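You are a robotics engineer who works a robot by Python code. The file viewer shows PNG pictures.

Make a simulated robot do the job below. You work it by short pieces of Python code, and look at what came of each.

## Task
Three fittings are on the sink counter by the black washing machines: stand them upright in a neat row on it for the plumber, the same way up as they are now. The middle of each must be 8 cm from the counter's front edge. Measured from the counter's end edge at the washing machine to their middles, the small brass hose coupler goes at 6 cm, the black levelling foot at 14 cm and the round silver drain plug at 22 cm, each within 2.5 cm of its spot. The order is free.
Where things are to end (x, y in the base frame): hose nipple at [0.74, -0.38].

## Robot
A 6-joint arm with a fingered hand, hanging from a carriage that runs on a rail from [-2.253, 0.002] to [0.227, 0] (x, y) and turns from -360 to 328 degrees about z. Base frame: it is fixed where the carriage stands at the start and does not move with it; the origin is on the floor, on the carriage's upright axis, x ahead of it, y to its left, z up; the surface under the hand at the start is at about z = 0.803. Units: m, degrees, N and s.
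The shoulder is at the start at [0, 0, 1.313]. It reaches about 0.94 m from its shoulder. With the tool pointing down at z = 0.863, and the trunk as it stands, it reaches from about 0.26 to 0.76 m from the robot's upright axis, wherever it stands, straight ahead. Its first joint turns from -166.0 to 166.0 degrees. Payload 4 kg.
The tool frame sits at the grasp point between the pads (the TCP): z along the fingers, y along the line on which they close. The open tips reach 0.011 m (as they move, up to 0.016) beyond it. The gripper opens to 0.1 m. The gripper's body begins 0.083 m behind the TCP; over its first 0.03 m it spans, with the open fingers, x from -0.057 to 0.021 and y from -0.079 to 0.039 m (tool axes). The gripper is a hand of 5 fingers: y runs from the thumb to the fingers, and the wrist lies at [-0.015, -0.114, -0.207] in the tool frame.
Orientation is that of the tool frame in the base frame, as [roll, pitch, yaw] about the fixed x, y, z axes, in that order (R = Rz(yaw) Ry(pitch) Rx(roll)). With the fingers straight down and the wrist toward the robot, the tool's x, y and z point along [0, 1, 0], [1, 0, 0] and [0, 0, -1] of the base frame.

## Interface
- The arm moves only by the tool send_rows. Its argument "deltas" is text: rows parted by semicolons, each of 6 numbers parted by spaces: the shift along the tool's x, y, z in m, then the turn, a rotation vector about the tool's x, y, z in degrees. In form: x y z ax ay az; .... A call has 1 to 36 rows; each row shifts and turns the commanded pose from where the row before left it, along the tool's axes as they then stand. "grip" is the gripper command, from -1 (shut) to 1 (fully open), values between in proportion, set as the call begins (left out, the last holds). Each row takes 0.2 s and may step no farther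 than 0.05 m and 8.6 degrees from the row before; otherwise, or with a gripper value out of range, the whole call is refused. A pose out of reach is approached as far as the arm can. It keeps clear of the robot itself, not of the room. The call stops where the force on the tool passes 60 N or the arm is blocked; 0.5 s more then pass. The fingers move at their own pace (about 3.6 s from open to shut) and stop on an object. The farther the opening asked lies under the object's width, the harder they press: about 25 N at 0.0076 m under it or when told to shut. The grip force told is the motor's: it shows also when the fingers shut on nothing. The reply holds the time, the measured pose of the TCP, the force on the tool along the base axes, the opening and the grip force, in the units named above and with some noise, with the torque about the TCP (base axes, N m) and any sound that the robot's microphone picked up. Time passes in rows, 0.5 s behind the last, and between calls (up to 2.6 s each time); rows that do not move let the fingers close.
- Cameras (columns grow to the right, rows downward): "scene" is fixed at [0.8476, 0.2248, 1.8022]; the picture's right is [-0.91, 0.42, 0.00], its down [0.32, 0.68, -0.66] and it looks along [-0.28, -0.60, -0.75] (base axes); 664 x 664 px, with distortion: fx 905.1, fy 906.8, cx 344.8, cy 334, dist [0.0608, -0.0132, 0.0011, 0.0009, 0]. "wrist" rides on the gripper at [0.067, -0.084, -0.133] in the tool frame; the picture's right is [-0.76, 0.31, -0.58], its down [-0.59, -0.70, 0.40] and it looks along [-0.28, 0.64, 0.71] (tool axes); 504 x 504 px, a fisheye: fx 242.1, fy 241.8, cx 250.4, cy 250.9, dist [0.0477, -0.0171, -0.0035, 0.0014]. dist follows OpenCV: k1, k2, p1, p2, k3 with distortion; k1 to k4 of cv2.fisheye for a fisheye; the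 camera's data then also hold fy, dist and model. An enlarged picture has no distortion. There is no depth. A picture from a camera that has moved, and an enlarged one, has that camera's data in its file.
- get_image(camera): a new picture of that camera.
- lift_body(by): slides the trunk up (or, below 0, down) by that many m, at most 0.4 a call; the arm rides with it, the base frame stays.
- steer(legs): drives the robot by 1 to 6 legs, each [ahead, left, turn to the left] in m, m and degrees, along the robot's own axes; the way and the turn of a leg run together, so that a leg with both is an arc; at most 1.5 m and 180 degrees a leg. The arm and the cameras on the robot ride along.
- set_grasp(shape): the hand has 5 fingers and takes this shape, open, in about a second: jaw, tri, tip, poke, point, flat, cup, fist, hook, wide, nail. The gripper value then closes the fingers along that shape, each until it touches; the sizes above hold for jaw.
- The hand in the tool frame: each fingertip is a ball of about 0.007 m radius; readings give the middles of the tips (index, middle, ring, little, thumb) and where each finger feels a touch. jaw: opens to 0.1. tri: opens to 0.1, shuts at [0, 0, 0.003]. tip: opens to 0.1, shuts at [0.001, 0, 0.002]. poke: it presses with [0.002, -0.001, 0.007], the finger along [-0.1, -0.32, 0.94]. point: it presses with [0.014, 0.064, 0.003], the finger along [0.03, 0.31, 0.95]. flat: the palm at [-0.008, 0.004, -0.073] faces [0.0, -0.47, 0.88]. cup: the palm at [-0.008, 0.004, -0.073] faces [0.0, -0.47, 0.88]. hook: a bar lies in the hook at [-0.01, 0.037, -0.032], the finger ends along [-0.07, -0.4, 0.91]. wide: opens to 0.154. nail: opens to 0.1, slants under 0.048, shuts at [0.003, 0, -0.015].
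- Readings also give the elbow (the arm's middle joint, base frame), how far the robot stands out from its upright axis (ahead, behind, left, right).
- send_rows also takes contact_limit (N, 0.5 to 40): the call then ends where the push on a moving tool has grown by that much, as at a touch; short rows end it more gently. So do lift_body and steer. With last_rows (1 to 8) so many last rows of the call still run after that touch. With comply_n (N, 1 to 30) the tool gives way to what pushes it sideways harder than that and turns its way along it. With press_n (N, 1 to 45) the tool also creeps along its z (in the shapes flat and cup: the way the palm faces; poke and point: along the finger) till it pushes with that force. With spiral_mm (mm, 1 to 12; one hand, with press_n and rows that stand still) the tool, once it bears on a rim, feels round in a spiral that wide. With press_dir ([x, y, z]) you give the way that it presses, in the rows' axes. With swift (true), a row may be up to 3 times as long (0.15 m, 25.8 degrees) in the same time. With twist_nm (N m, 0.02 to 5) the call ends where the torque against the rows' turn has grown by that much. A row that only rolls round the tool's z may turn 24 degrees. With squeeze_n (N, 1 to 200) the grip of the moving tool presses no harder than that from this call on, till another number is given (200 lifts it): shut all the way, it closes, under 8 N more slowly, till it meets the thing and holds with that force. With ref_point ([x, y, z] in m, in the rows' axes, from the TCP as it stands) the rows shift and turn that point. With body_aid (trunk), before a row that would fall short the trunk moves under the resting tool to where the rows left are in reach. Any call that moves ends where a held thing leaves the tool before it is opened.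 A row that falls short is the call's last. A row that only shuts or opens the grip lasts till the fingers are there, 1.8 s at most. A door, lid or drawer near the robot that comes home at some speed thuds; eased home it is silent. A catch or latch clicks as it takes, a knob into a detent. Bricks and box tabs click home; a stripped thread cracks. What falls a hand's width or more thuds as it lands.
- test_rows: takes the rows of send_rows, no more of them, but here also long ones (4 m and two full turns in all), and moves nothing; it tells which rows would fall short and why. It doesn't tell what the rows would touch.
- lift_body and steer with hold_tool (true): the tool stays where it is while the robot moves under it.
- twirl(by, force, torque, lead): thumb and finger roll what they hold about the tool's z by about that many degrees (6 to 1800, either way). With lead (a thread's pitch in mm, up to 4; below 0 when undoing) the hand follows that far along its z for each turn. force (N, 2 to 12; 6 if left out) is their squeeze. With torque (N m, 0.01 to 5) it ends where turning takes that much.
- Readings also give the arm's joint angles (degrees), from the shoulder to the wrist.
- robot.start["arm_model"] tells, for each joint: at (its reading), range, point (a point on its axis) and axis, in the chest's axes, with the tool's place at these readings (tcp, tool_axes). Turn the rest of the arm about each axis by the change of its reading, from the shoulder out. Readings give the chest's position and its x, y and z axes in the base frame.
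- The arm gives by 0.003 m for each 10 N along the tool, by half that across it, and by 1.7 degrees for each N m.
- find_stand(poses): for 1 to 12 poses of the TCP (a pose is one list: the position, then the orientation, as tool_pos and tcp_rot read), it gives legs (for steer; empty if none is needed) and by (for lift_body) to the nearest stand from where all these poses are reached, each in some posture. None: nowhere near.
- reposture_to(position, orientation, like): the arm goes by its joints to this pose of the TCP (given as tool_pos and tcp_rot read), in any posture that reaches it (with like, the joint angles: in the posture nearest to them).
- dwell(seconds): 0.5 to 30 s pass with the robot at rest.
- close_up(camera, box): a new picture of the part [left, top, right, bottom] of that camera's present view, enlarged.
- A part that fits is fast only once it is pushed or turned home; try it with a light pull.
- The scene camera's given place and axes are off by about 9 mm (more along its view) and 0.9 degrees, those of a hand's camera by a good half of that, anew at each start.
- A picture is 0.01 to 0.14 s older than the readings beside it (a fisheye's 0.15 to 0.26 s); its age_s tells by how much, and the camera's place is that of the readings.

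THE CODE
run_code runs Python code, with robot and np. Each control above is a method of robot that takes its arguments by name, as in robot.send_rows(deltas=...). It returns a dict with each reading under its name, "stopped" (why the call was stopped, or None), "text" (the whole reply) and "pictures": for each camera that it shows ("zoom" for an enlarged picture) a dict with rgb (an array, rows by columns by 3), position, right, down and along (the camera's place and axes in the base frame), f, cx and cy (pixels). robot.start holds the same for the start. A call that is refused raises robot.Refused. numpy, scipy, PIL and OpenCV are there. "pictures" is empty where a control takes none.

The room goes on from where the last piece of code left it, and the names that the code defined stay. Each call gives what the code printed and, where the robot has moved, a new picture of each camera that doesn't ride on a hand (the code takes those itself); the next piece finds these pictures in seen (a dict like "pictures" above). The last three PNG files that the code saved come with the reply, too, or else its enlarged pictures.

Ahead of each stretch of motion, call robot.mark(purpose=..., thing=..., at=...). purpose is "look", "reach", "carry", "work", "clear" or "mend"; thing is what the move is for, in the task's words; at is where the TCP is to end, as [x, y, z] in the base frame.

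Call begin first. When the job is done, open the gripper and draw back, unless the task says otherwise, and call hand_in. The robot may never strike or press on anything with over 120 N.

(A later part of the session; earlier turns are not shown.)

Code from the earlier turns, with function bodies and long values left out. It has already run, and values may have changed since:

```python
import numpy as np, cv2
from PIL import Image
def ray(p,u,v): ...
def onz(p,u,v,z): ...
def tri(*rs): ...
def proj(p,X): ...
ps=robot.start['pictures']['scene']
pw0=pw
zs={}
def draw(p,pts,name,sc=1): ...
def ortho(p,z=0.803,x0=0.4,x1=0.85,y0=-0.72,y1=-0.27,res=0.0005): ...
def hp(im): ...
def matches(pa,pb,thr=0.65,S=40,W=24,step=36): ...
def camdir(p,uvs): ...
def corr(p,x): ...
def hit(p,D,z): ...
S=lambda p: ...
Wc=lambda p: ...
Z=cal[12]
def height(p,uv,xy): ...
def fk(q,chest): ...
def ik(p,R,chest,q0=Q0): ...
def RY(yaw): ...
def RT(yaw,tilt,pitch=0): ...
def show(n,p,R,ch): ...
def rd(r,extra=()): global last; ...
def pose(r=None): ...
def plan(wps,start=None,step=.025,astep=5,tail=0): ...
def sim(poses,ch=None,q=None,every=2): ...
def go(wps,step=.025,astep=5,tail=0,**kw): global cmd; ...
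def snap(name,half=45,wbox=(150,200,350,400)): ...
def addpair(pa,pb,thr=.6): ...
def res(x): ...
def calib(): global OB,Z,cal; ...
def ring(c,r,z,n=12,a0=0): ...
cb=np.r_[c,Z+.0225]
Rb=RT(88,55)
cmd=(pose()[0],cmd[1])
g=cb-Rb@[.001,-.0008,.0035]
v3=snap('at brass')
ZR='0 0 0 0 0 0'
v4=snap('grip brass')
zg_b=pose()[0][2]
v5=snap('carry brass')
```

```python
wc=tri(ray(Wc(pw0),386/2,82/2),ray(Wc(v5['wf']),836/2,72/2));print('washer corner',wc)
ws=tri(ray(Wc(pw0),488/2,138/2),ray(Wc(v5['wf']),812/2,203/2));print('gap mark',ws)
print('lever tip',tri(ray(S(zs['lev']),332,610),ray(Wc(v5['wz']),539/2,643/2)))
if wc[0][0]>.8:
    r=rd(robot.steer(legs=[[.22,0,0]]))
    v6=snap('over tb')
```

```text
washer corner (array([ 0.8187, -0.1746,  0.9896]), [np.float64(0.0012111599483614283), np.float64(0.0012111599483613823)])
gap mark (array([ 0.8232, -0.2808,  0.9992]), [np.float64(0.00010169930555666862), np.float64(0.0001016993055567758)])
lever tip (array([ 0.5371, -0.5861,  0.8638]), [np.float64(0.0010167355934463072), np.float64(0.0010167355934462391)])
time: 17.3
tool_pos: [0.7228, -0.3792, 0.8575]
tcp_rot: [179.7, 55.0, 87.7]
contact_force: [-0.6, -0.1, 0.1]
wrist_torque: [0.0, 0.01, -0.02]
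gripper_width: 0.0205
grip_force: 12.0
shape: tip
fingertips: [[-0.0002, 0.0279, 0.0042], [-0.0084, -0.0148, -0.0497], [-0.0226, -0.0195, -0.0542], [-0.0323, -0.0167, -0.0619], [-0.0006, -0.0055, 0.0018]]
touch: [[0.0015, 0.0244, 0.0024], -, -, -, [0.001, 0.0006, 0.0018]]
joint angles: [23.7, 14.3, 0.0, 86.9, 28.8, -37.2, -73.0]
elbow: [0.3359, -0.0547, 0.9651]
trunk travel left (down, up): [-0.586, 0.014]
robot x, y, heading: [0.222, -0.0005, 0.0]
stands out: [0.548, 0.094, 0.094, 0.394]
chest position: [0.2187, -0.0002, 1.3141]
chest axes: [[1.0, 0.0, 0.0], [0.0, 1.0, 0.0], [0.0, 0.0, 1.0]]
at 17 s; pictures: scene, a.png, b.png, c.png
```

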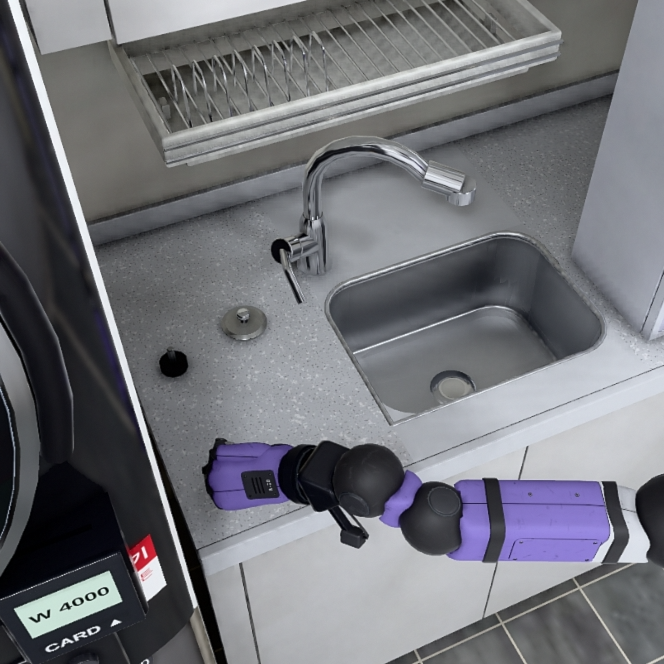

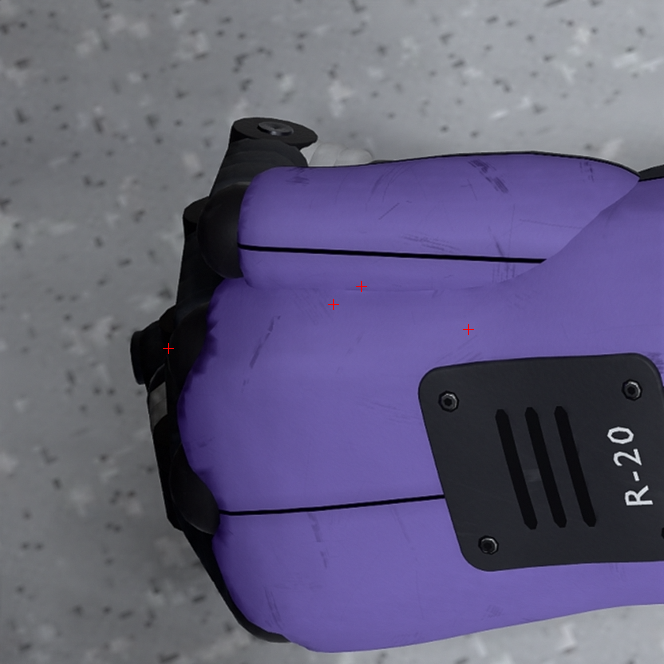

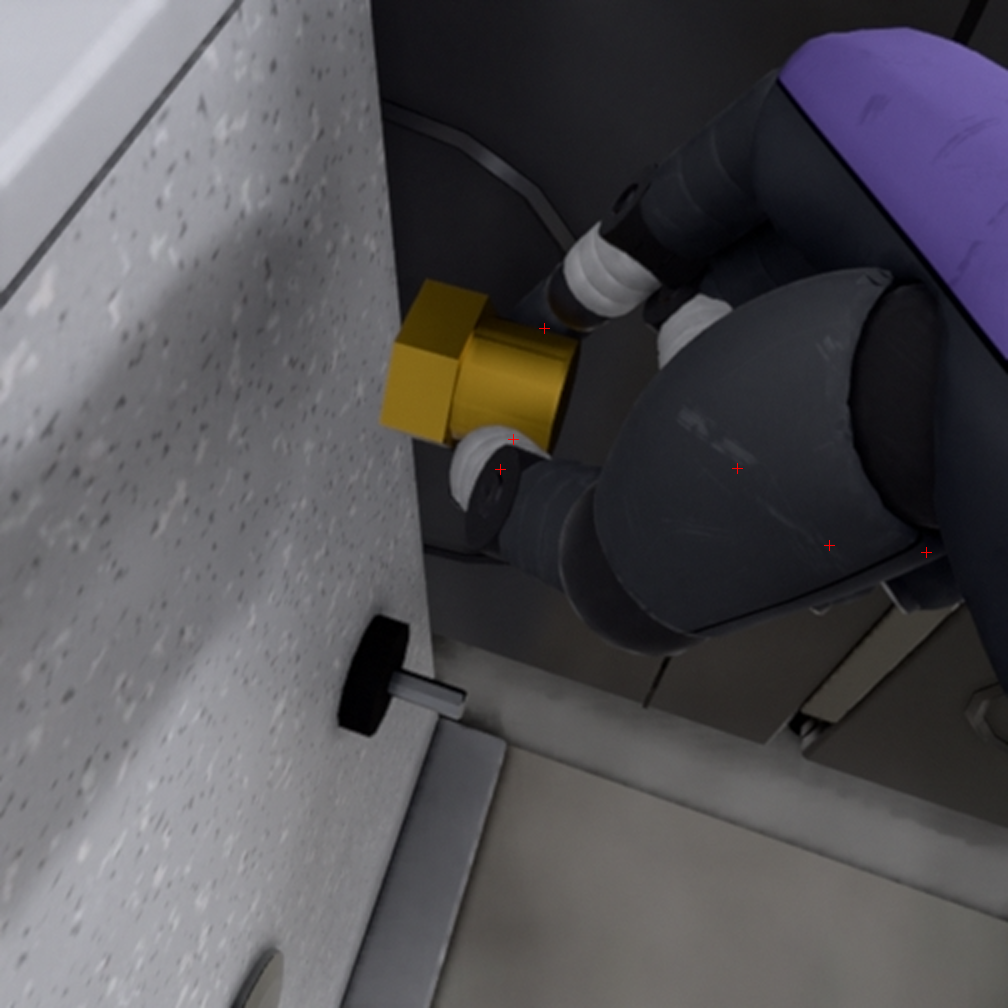

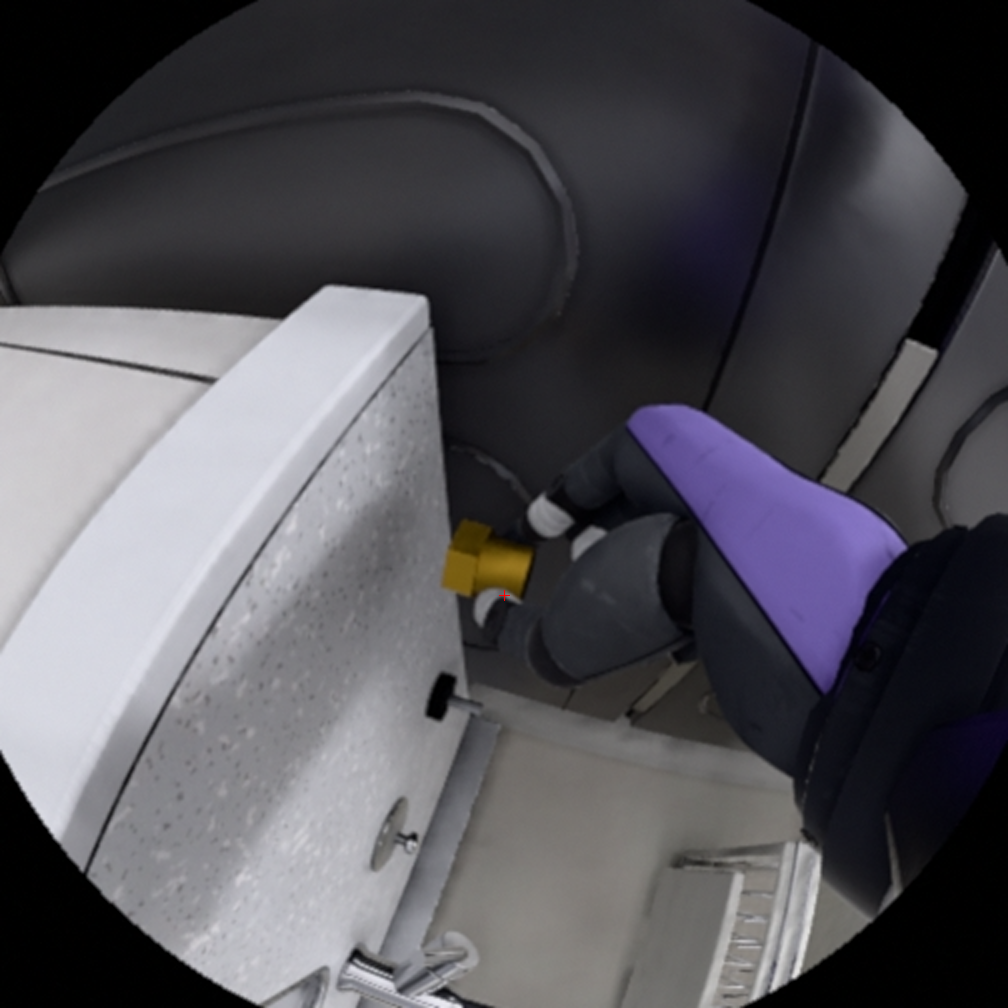

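```python
print('inner corner',tri(ray(S(zs['corner']),199,291),ray(Wc(v6['wf']),432/2,327/2)))
print('foot top',tri(ray(S(zs['foot']),301,181),ray(Wc(v6['wz']),464/2,705/2)),tri(ray(Wc(zs['wfoot']),873-504,283),ray(Wc(v6['wz']),464/2,705/2)))
print('plug knob',tri(ray(S(zs['plug']),322,256),ray(Wc(zs['wplug']),302,302)),tri(ray(S(zs['plug']),322,256),ray(Wc(v6['wf']),411/2,844/2)))
for uv in [(222,283),(268,293),(290,299),(312,304),(325,307)]: print(height(Wc(zs['wplug']),uv,OB['plug'])[2]-Z)
cmd=(pose()[0],cmd[1])
t=np.array([.736,-.381,0])-Rb@[.001,.012,.002];t[2]=zg_b-.002;print(t)
r=go([(t,Rb)],step=.008,contact_limit=2.5)
v7=snap('down brass')
```

```text
inner corner (array([ 0.7925, -0.3151,  0.8033]), [np.float64(0.0005762893369340234), np.float64(0.0005762893369341559)])
foot top (array([ 0.7323, -0.5994,  0.8432]), [np.float64(2.9174781879420173e-06), np.float64(2.9174781882750812e-06)]) (array([ 0.7321, -0.5983,  0.843 ]), [np.float64(0.00024253791736490076), np.float64(0.00024253791736458325)])
plug knob (array([ 0.6144, -0.6316,  0.8252]), [np.float64(0.00011080509904517336), np.float64(0.00011080509904516552)]) (array([ 0.6139, -0.6326,  0.824 ]), [np.float64(0.00037071869842193614), np.float64(0.0003707186984219176)])
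0.008936732185881646
0.01670314604700629
0.02044848297258861
0.024133992052082665
0.026306759955641024
[ 0.724  -0.3795  0.8246]
time: 19.5
tool_pos: [0.7241, -0.3782, 0.8268]
tcp_rot: [179.7, 55.0, 87.7]
contact_force: [0.4, 0.3, 0.4]
wrist_torque: [-0.01, -0.02, 0.0]
gripper_width: 0.0213
grip_force: 12.0
shape: tip
fingertips: [[-0.0002, 0.0279, 0.0042], [-0.0084, -0.0148, -0.0497], [-0.0226, -0.0195, -0.0542], [-0.0323, -0.0167, -0.0619], [0.0006, -0.0047, 0.0003]]
touch: [[0.0015, 0.0243, 0.0024], -, -, -, [0.001, 0.0002, 0.0014]]
joint angles: [23.9, 14.0, 0.0, 81.9, 26.8, -32.4, -69.9]
elbow: [0.3345, -0.0499, 0.961]
joints allow a turn about the tool's z of: [60.0, -100.0]
trunk travel left (down, up): [-0.586, 0.014]
robot x, y, heading: [0.2183, -0.0007, 0.2]
stands out: [0.549, 0.094, 0.094, 0.393]
chest position: [0.2205, -0.0, 1.3133]
chest axes: [[1.0, 0.0, 0.0], [0.0, 1.0, 0.0], [0.0, 0.0, 1.0]]
stopped in row 6: the force on the tool changed by as much as was asked; the commanded pose now lies on the row's line, as far along as the tool got
at 19 s; pictures: scene, a.png, b.png, c.png
```

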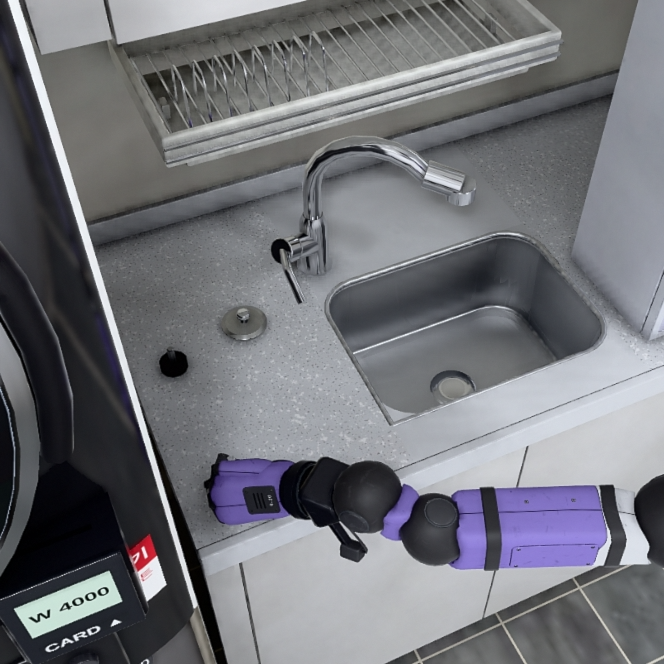

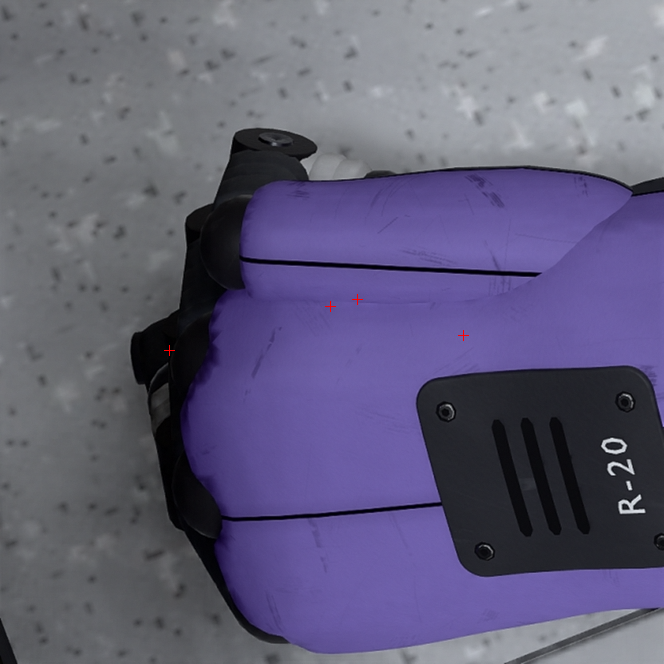

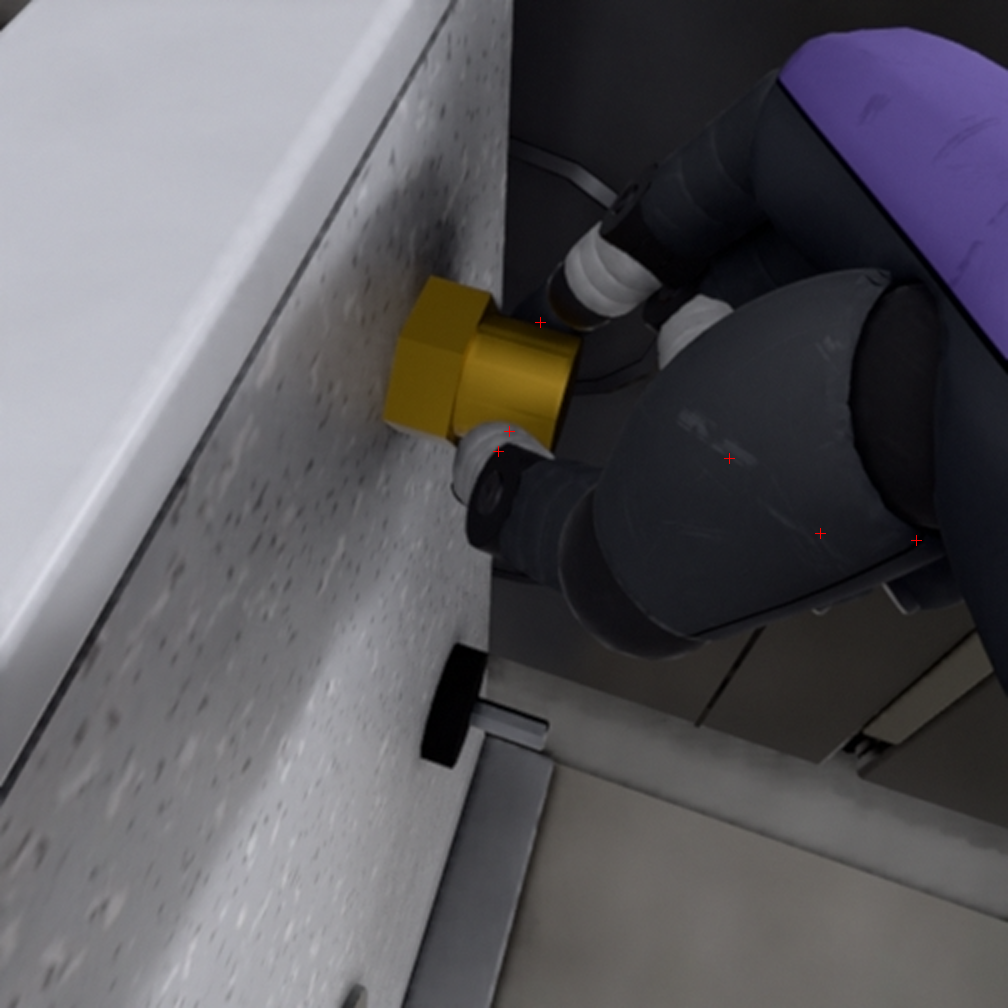

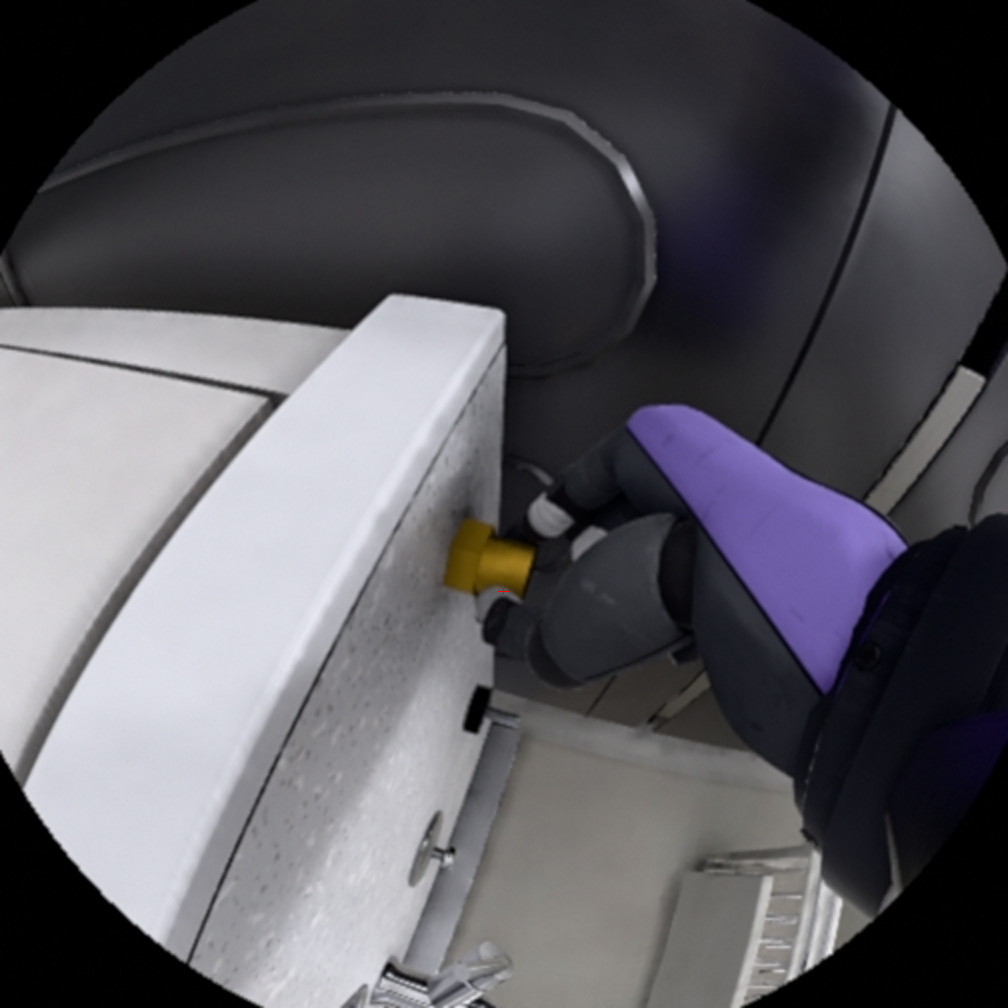

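```python
robot.mark(purpose='clear',thing='small brass hose coupler',at=[.724,-.378,.865])
r=rd(robot.send_rows(deltas=ZR,grip=0.3))
v8=snap('open brass')
print('rack',tri(ray(S(ps),163,140),ray(Wc(pw0),964/2,398/2),ray(Wc(v6['wf']),822/2,858/2)),tri(ray(S(ps),167,166),ray(Wc(pw0),918/2,422/2),ray(Wc(v6['wf']),801/2,841/2)))
Rf=RT(55,10)
cmd=(pose()[0],pose()[1])
wp=[([.724,-.380,.866],RT(87,53)),([.722,-.575,.955],Rf)]
d,ps_=plan(wp,step=.03,astep=6);sim(ps_);print(robot.test_rows(deltas=d)['text'])
show('foot',[.7323,-.599,.83],Rf,[.22,0,1.228])
```

```text
time: 21.0
tool_pos: [0.724, -0.3782, 0.8267]
tcp_rot: [179.7, 55.0, 87.7]
contact_force: [0.3, -0.2, 0.4]
mean force: [-0.15, 0.09, 0.2]
wrist_torque: [-0.03, 0.05, -0.03]
gripper_width: 0.0678
grip_force: 0.0
shape: tip
fingertips: [[-0.0005, 0.0405, 0.0034], [-0.0097, -0.0125, -0.0328], [-0.0242, -0.0171, -0.0424], [-0.0328, -0.0159, -0.051], [0.0007, -0.0404, 0.0034]]
joint angles: [23.9, 14.0, 0.0, 81.8, 26.8, -32.4, -69.9]
elbow: [0.3345, -0.0499, 0.961]
joints allow a turn about the tool's z of: [60.0, -100.0]
trunk travel left (down, up): [-0.586, 0.014]
robot x, y, heading: [0.2182, -0.0007, 0.2]
stands out: [0.552, 0.094, 0.094, 0.393]
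chest position: [0.2204, -0.0, 1.3133]
chest axes: [[1.0, 0.0, 0.0], [0.0, 1.0, 0.0], [0.0, 0.0, 1.0]]
rack (array([ 0.6785, -0.6221,  1.1672]), [np.float64(0.005648425868659303), np.float64(0.0020713976092796246), np.float64(0.006708307322689427)]) (array([ 0.6843, -0.6188,  1.1333]), [np.float64(0.0017462551832821843), np.float64(0.004781094168560901), np.float64(0.004584623993191442)])
[ 0.724  -0.3785  0.8415] [ 24.  14.   0.  84.  28. -35. -71.] 0.0 [[0.34, -0.05, 0.96], [0.57, -0.15, 0.96], [0.62, -0.21, 0.97]]
[ 0.724  -0.3812  0.8724] [ 24.  16.   0.  89.  31. -42. -74.] 0.0 [[0.35, -0.06, 0.97], [0.58, -0.16, 0.99], [0.62, -0.22, 1.01]]
[ 0.7239 -0.3937  0.8979] [ 25.  19.   0.  90.  34. -50. -74.] 0.0 [[0.36, -0.07, 0.98], [0.59, -0.17, 1.03], [0.62, -0.24, 1.05]]
[ 0.7236 -0.4217  0.922 ] [ 29.  25.   0.  89.  35. -57. -71.] 0.0 [[0.39, -0.09, 0.99], [0.6, -0.21, 1.06], [0.63, -0.28, 1.09]]
[ 0.7232 -0.4637  0.9404] [ 34.  32.   0.  83.  31. -64. -61.] 0.0 [[0.41, -0.13, 1.02], [0.61, -0.27, 1.09], [0.64, -0.33, 1.12]]
[ 0.7227 -0.5127  0.951 ] [ 41.  40.   0.  72.  18. -68. -43.] 0.0 [[0.42, -0.18, 1.05], [0.61, -0.34, 1.12], [0.64, -0.4, 1.14]]
[ 0.7222 -0.5579  0.9547] [ 48.  49.   0.  58.   2. -67. -22.] 0.0 [[0.43, -0.23, 1.1], [0.59, -0.41, 1.14], [0.64, -0.47, 1.16]]
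[ 0.722 -0.575  0.955] [ 50.  53.   0.  50.  -3. -65. -15.] 0.0 [[0.43, -0.24, 1.12], [0.59, -0.44, 1.14], [0.64, -0.49, 1.16]]
every row is in reach
fingertips at the last pose, as now bent (base frame): [[0.754, -0.6, 0.952], [0.71, -0.572, 0.989], [0.698, -0.58, 0.999], [0.695, -0.587, 1.01], [0.689, -0.554, 0.952]]
foot [0.22, 0, 1.228] [ 50.  63.   0.  24.  -2. -49. -17.] 0.0 [[0.44, -0.27, 1.09], [0.6, -0.46, 1.04], [0.65, -0.52, 1.04]] cam [ 0.7113 -0.4634  0.9598]
at 21 s; pictures: scene, a.png, b.png, c.png
```

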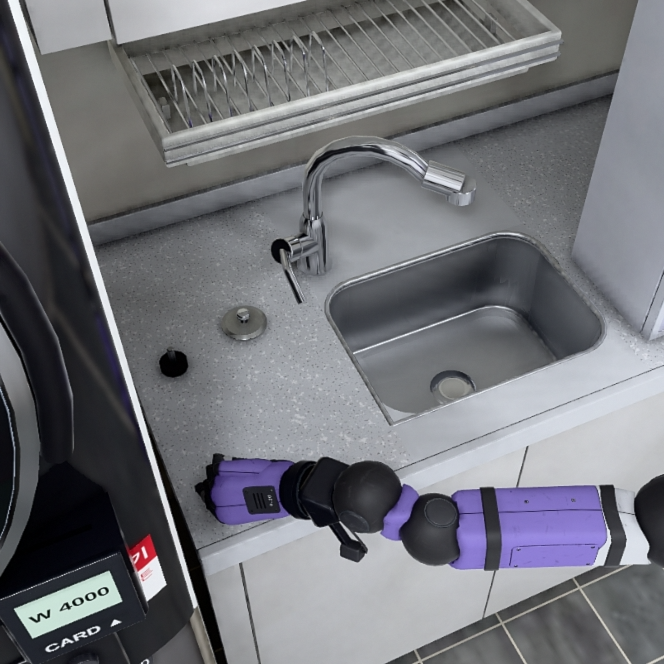

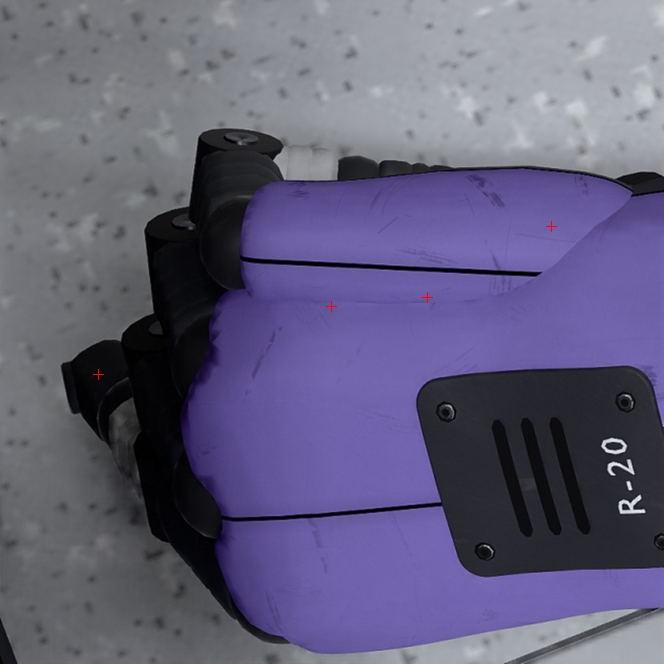

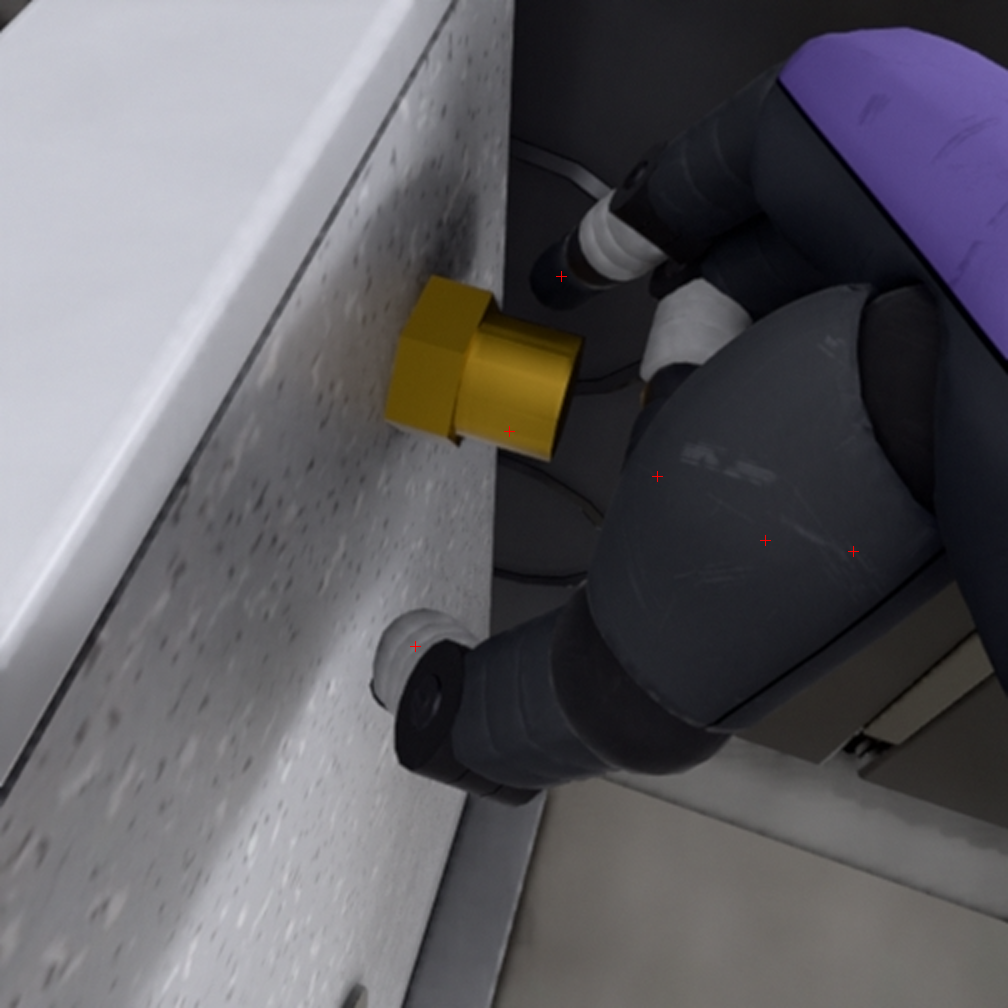

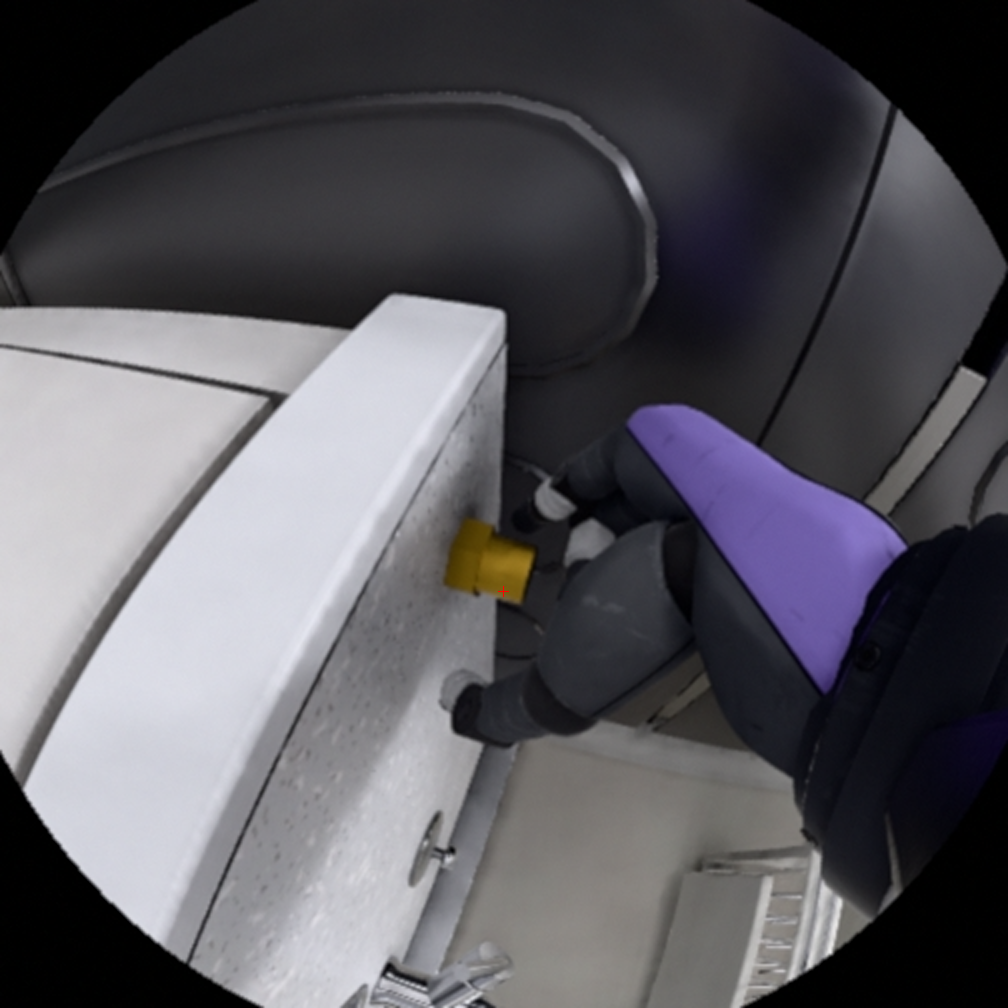

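```python
robot.mark(purpose='reach',thing='black levelling foot',at=[.732,-.599,.831])
r=go([([.724,-.380,.866],RT(87,53)),([.726,-.588,.955],Rf)],step=.03,astep=6)
if not r['stopped']:
    r=robot.set_grasp(shape='tri')
    r=rd(robot.lift_body(by=-.085))
v9=snap('hover foot')
cf=np.array([.7323,-.5992])
draw(Wc(v9['wz']),np.vstack([ring(cf,.02,Z+.012),[[*cf,Z+.04]],v9['T']]),'b.png',2)
draw(S(v9['sz']),np.vstack([ring(cf,.02,Z+.012),[[*cf,Z+.04]],v9['T'][[0,1,4]]]),'a.png')
```

```text
time: 24.4
tool_pos: [0.726, -0.5886, 0.9524]
tcp_rot: [179.9, 9.9, 55.1]
contact_force: [-0.3, 0.2, 0.4]
wrist_torque: [-0.02, -0.03, 0.02]
gripper_width: 0.0676
grip_force: 0.1
shape: tip
fingertips: [[-0.0005, 0.0405, 0.0034], [-0.0082, -0.0115, -0.0318], [-0.0236, -0.0157, -0.0412], [-0.0325, -0.0162, -0.0491], [0.0007, -0.0404, 0.0034]]
joint angles: [50.4, 57.0, 0.0, 42.6, -3.4, -61.4, -15.3]
elbow: [0.4331, -0.2551, 1.1427]
joints allow a turn about the tool's z of: [40.0, -20.0]
trunk travel left (down, up): [-0.586, 0.014]
robot x, y, heading: [0.2182, -0.0007, 0.2]
stands out: [0.556, 0.1, 0.1, 0.64]
chest position: [0.2204, 0.0001, 1.3133]
chest axes: [[1.0, 0.0001, 0.0], [-0.0001, 1.0, 0.0], [0.0, 0.0, 1.0]]
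time: 27.0
tool_pos: [0.7245, -0.5893, 0.8683]
tcp_rot: [179.9, 10.1, 55.2]
contact_force: [1.2, -0.7, 0.4]
wrist_torque: [-0.03, 0.03, 0.01]
gripper_width: 0.0996
grip_force: 0.0
shape: tri
fingertips: [[0.0092, 0.0546, 0.0], [-0.0089, 0.0575, 0.0035], [-0.0236, -0.0157, -0.0412], [-0.0325, -0.0162, -0.0491], [0.0001, -0.0581, 0.0035]]
joint angles: [50.4, 56.8, 0.0, 43.0, -3.3, -61.5, -15.4]
elbow: [0.4332, -0.253, 1.0563]
trunk travel left (down, up): [-0.501, 0.099]
robot x, y, heading: [0.2182, -0.0007, 0.2]
stands out: [0.568, 0.1, 0.1, 0.64]
chest position: [0.2187, 0.0, 1.2287]
chest axes: [[1.0, 0.0, 0.0], [0.0, 1.0, 0.0], [0.0, 0.0, 1.0]]
at 27 s; pictures: scene, c.png, b.png, a.png
```

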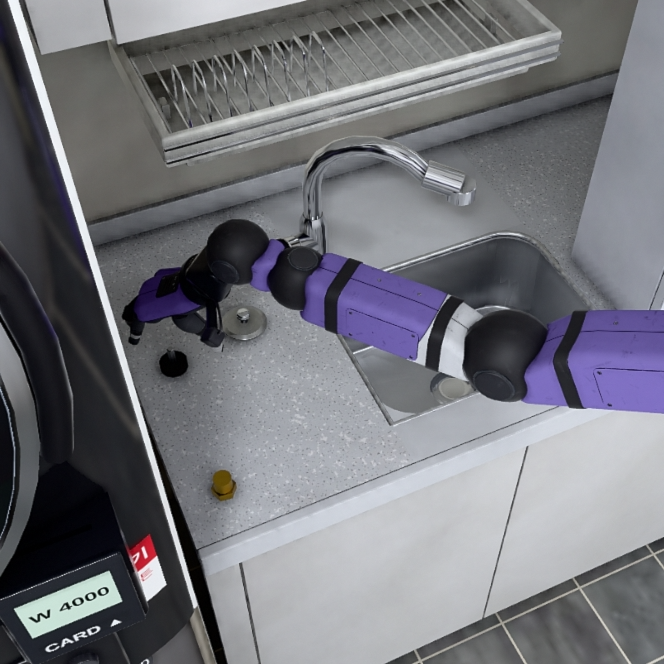

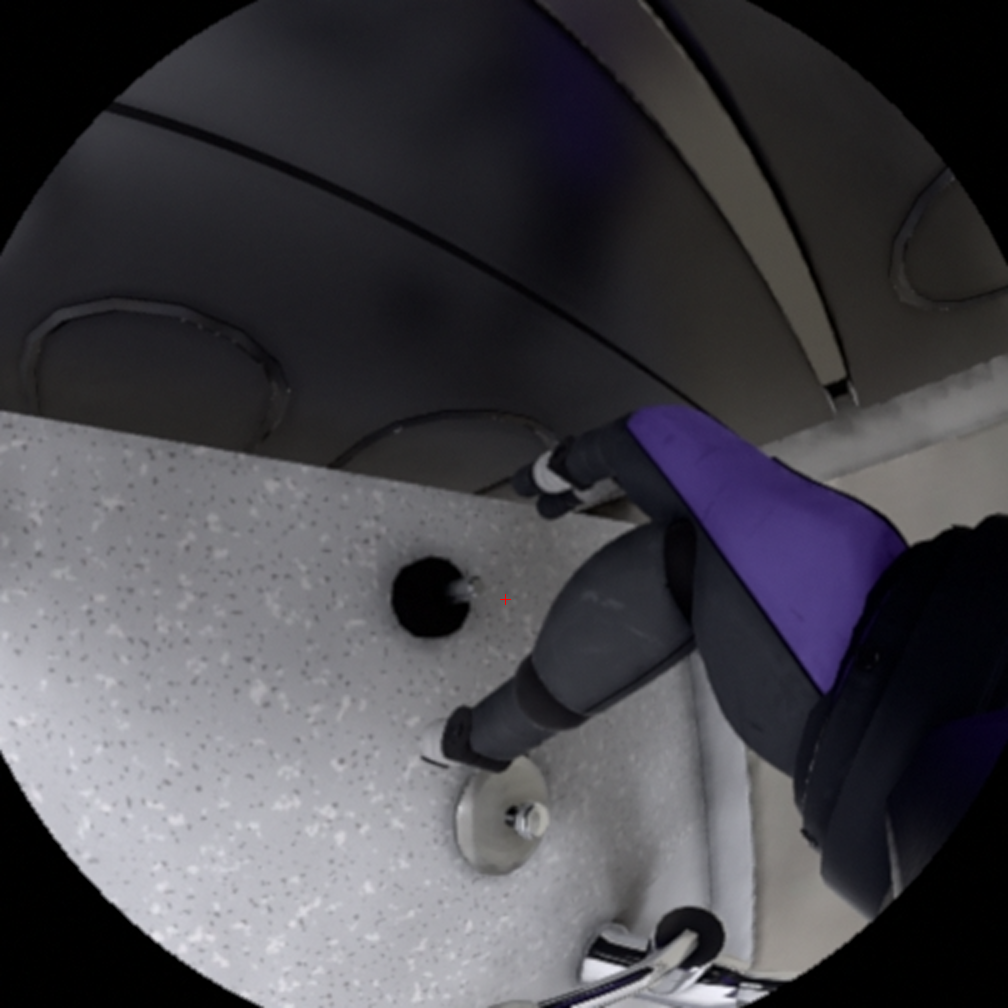

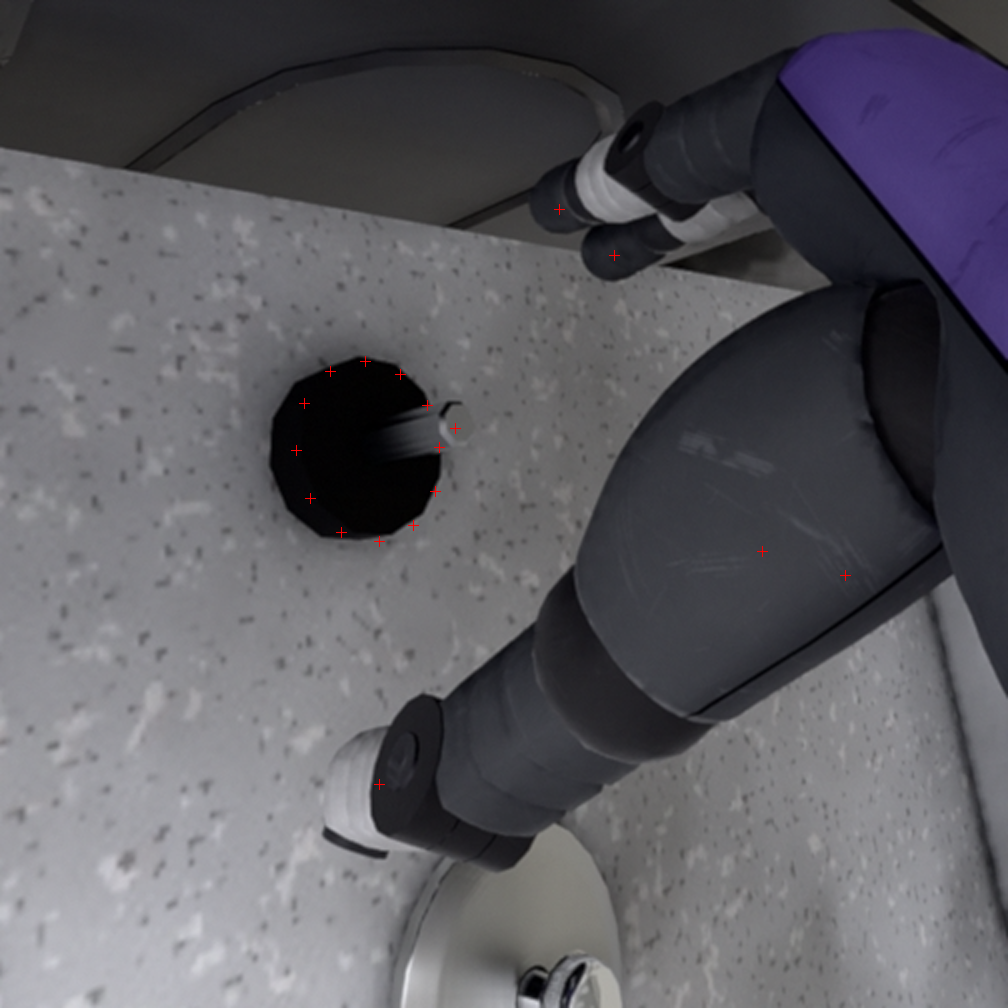

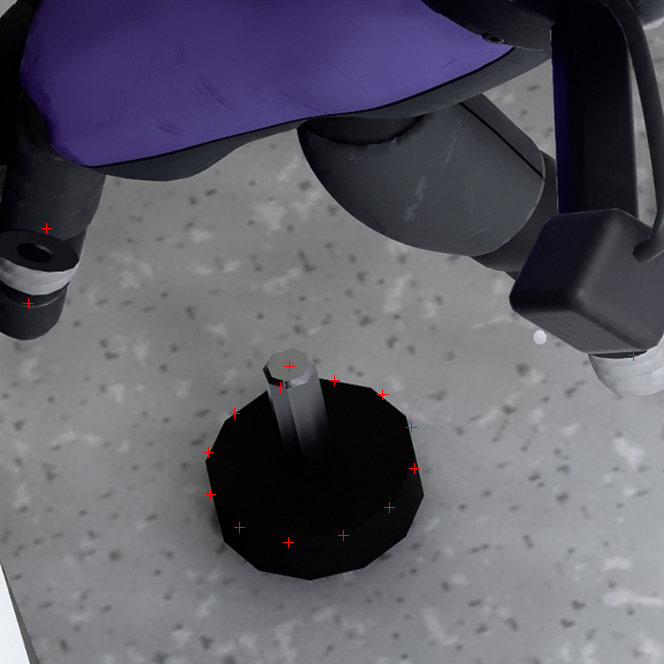

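```python
cmd=(pose()[0],Rf)
g=np.r_[cf,Z+.026]-Rf@[0,0,.003];print(g)
r=go([(g,Rf)],step=.008,grip=-0.15)
v10=snap('at foot');print(v10['T'])
```

```text
[ 0.7326 -0.5988  0.8316]
time: 28.8
tool_pos: [0.7329, -0.5957, 0.8314]
tcp_rot: [179.9, 10.1, 55.2]
contact_force: [-0.2, 0.3, 1.1]
wrist_torque: [-0.01, 0.03, 0.01]
gripper_width: 0.0424
grip_force: 0.2
shape: tri
fingertips: [[0.0088, 0.0282, 0.0038], [-0.0086, 0.0275, 0.0038], [-0.0245, -0.0164, -0.0412], [-0.0323, -0.0148, -0.049], [0.001, -0.0295, 0.0023]]
joint angles: [50.2, 61.8, 0.0, 26.3, -2.3, -49.8, -16.4]
elbow: [0.4412, -0.2659, 1.0872]
joints allow a turn about the tool's z of: [20.0, 0.0]
trunk travel left (down, up): [-0.501, 0.099]
robot x, y, heading: [0.2182, -0.0007, 0.2]
stands out: [0.567, 0.1, 0.1, 0.648]
chest position: [0.2188, -0.0001, 1.2287]
chest axes: [[1.0, 0.0, 0.0], [0.0, 1.0, 0.0], [0.0, 0.0, 1.0]]
[[ 0.7606 -0.6052  0.8262]
 [ 0.7503 -0.6189  0.8292]
 [ 0.7097 -0.6002  0.8762]
 [ 0.7074 -0.6063  0.8853]
 [ 0.709  -0.5784  0.8289]]
at 29 s; pictures: scene, a.png, b.png, c.png
```

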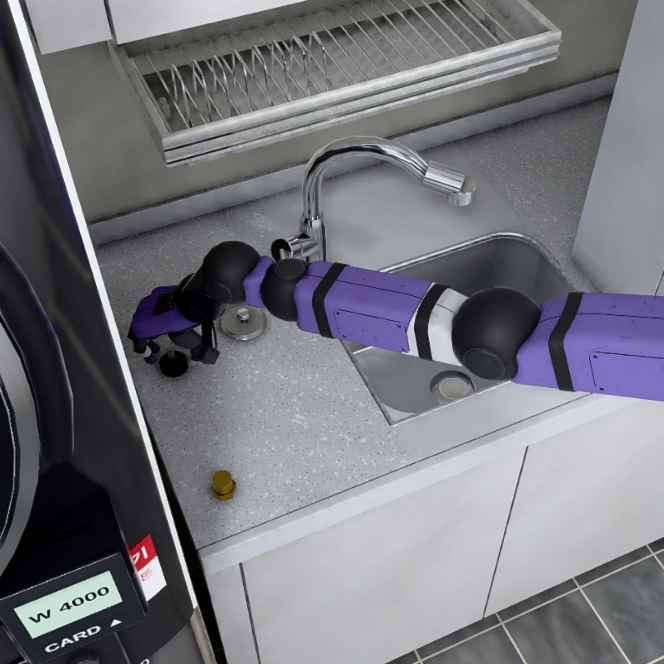

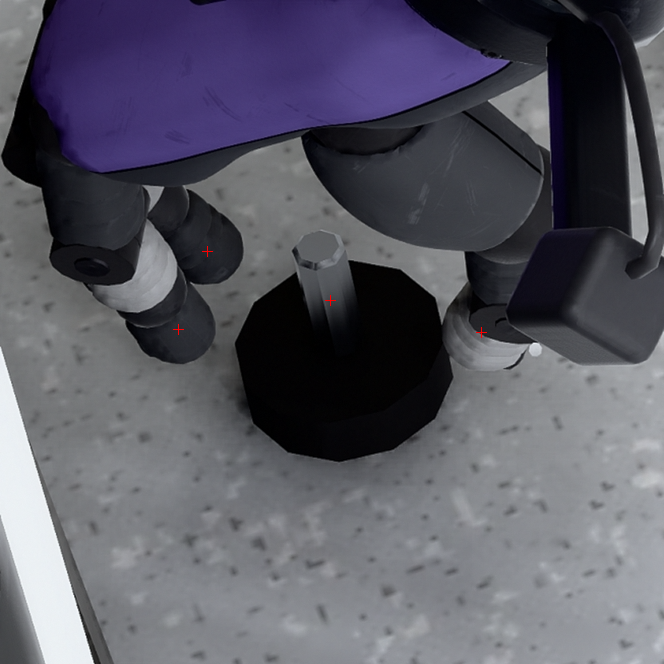

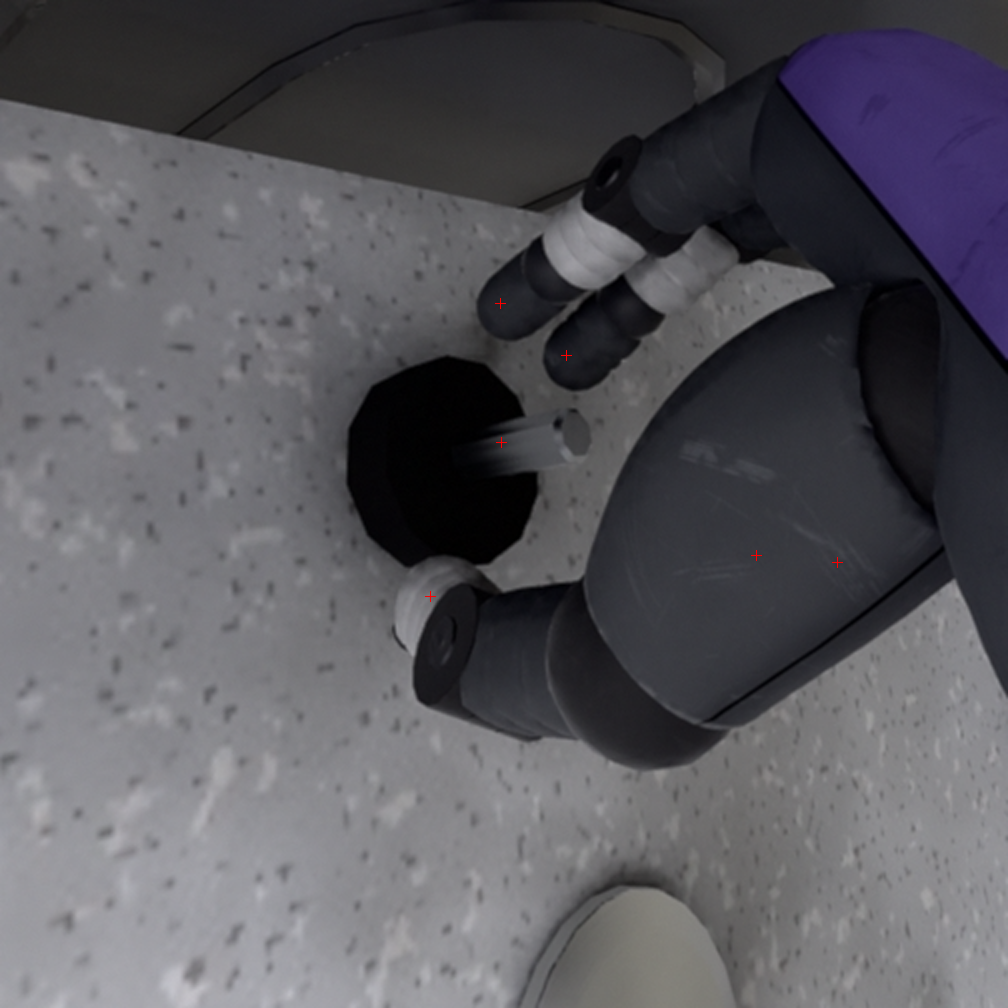

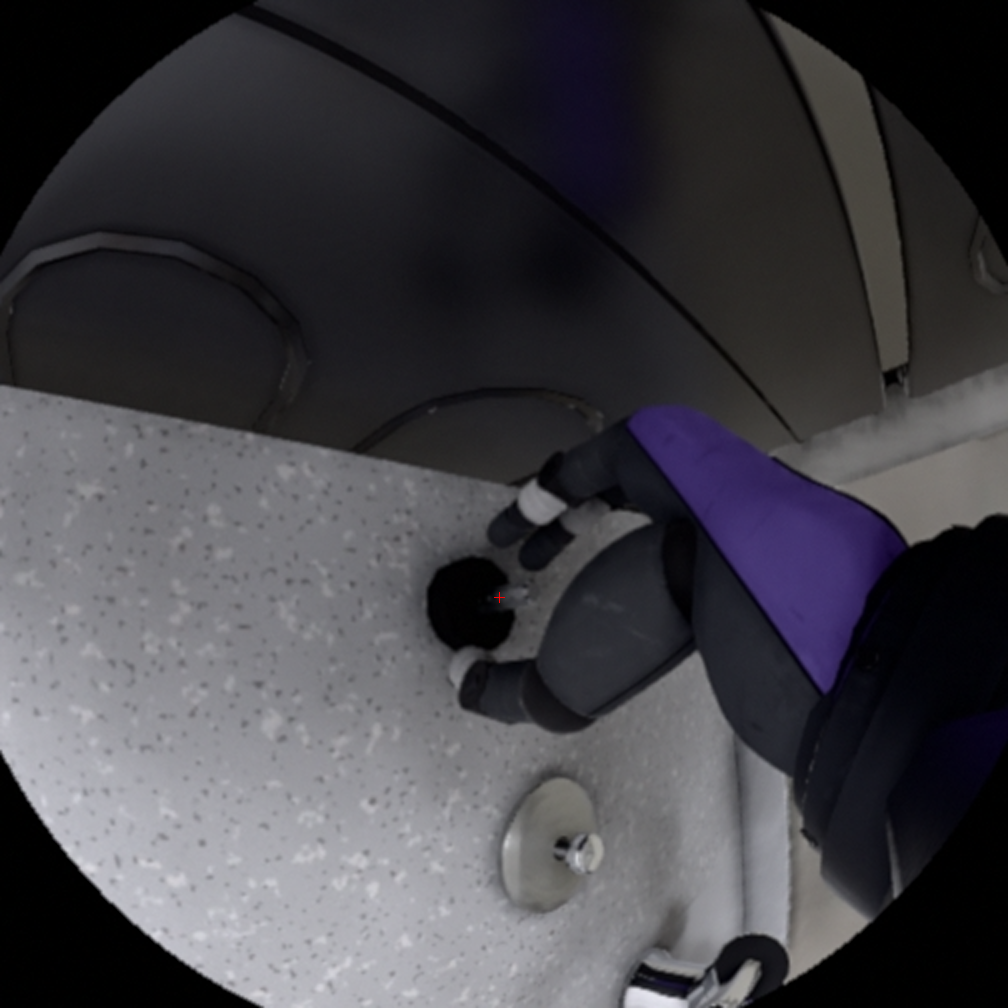

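```python
r=rd(robot.send_rows(deltas='-0.002 0 0 0 0 0;'+';'.join([ZR]*6),grip=-1,squeeze_n=9))
v11=snap('grip foot');print(v11['T'])
```

```text
time: 30.7
tool_pos: [0.7329, -0.5986, 0.8309]
tcp_rot: [179.9, 10.1, 55.2]
contact_force: [-0.4, -0.1, -0.3]
mean force: [0.13, -0.04, -0.09]
wrist_torque: [0.01, -0.01, 0.02]
gripper_width: 0.0022
grip_force: 6.8
shape: tri
fingertips: [[0.0086, 0.0076, 0.0022], [-0.0091, 0.0062, 0.0035], [-0.0245, -0.0164, -0.0412], [-0.0323, -0.0148, -0.049], [0.0011, -0.0111, 0.0031]]
touch: [[0.0052, 0.0027, 0.0026], [-0.005, 0.0019, 0.0044], -, -, [-0.0011, -0.0043, 0.0031]]
joint angles: [50.4, 62.7, 0.0, 24.5, -2.5, -48.9, -16.5]
elbow: [0.4384, -0.2691, 1.091]
joints allow a turn about the tool's z of: [20.0, 0.0]
trunk travel left (down, up): [-0.501, 0.099]
robot x, y, heading: [0.2182, -0.0007, 0.2]
stands out: [0.563, 0.1, 0.1, 0.65]
chest position: [0.2187, 0.0, 1.2287]
chest axes: [[1.0, 0.0, 0.0], [0.0, 1.0, 0.0], [0.0, 0.0, 1.0]]
[[ 0.7438 -0.5963  0.8272]
 [ 0.7325 -0.61    0.8291]
 [ 0.7097 -0.6031  0.8757]
 [ 0.7074 -0.6092  0.8848]
 [ 0.7241 -0.5918  0.8276]]
at 31 s; pictures: scene, a.png, b.png, c.png
```

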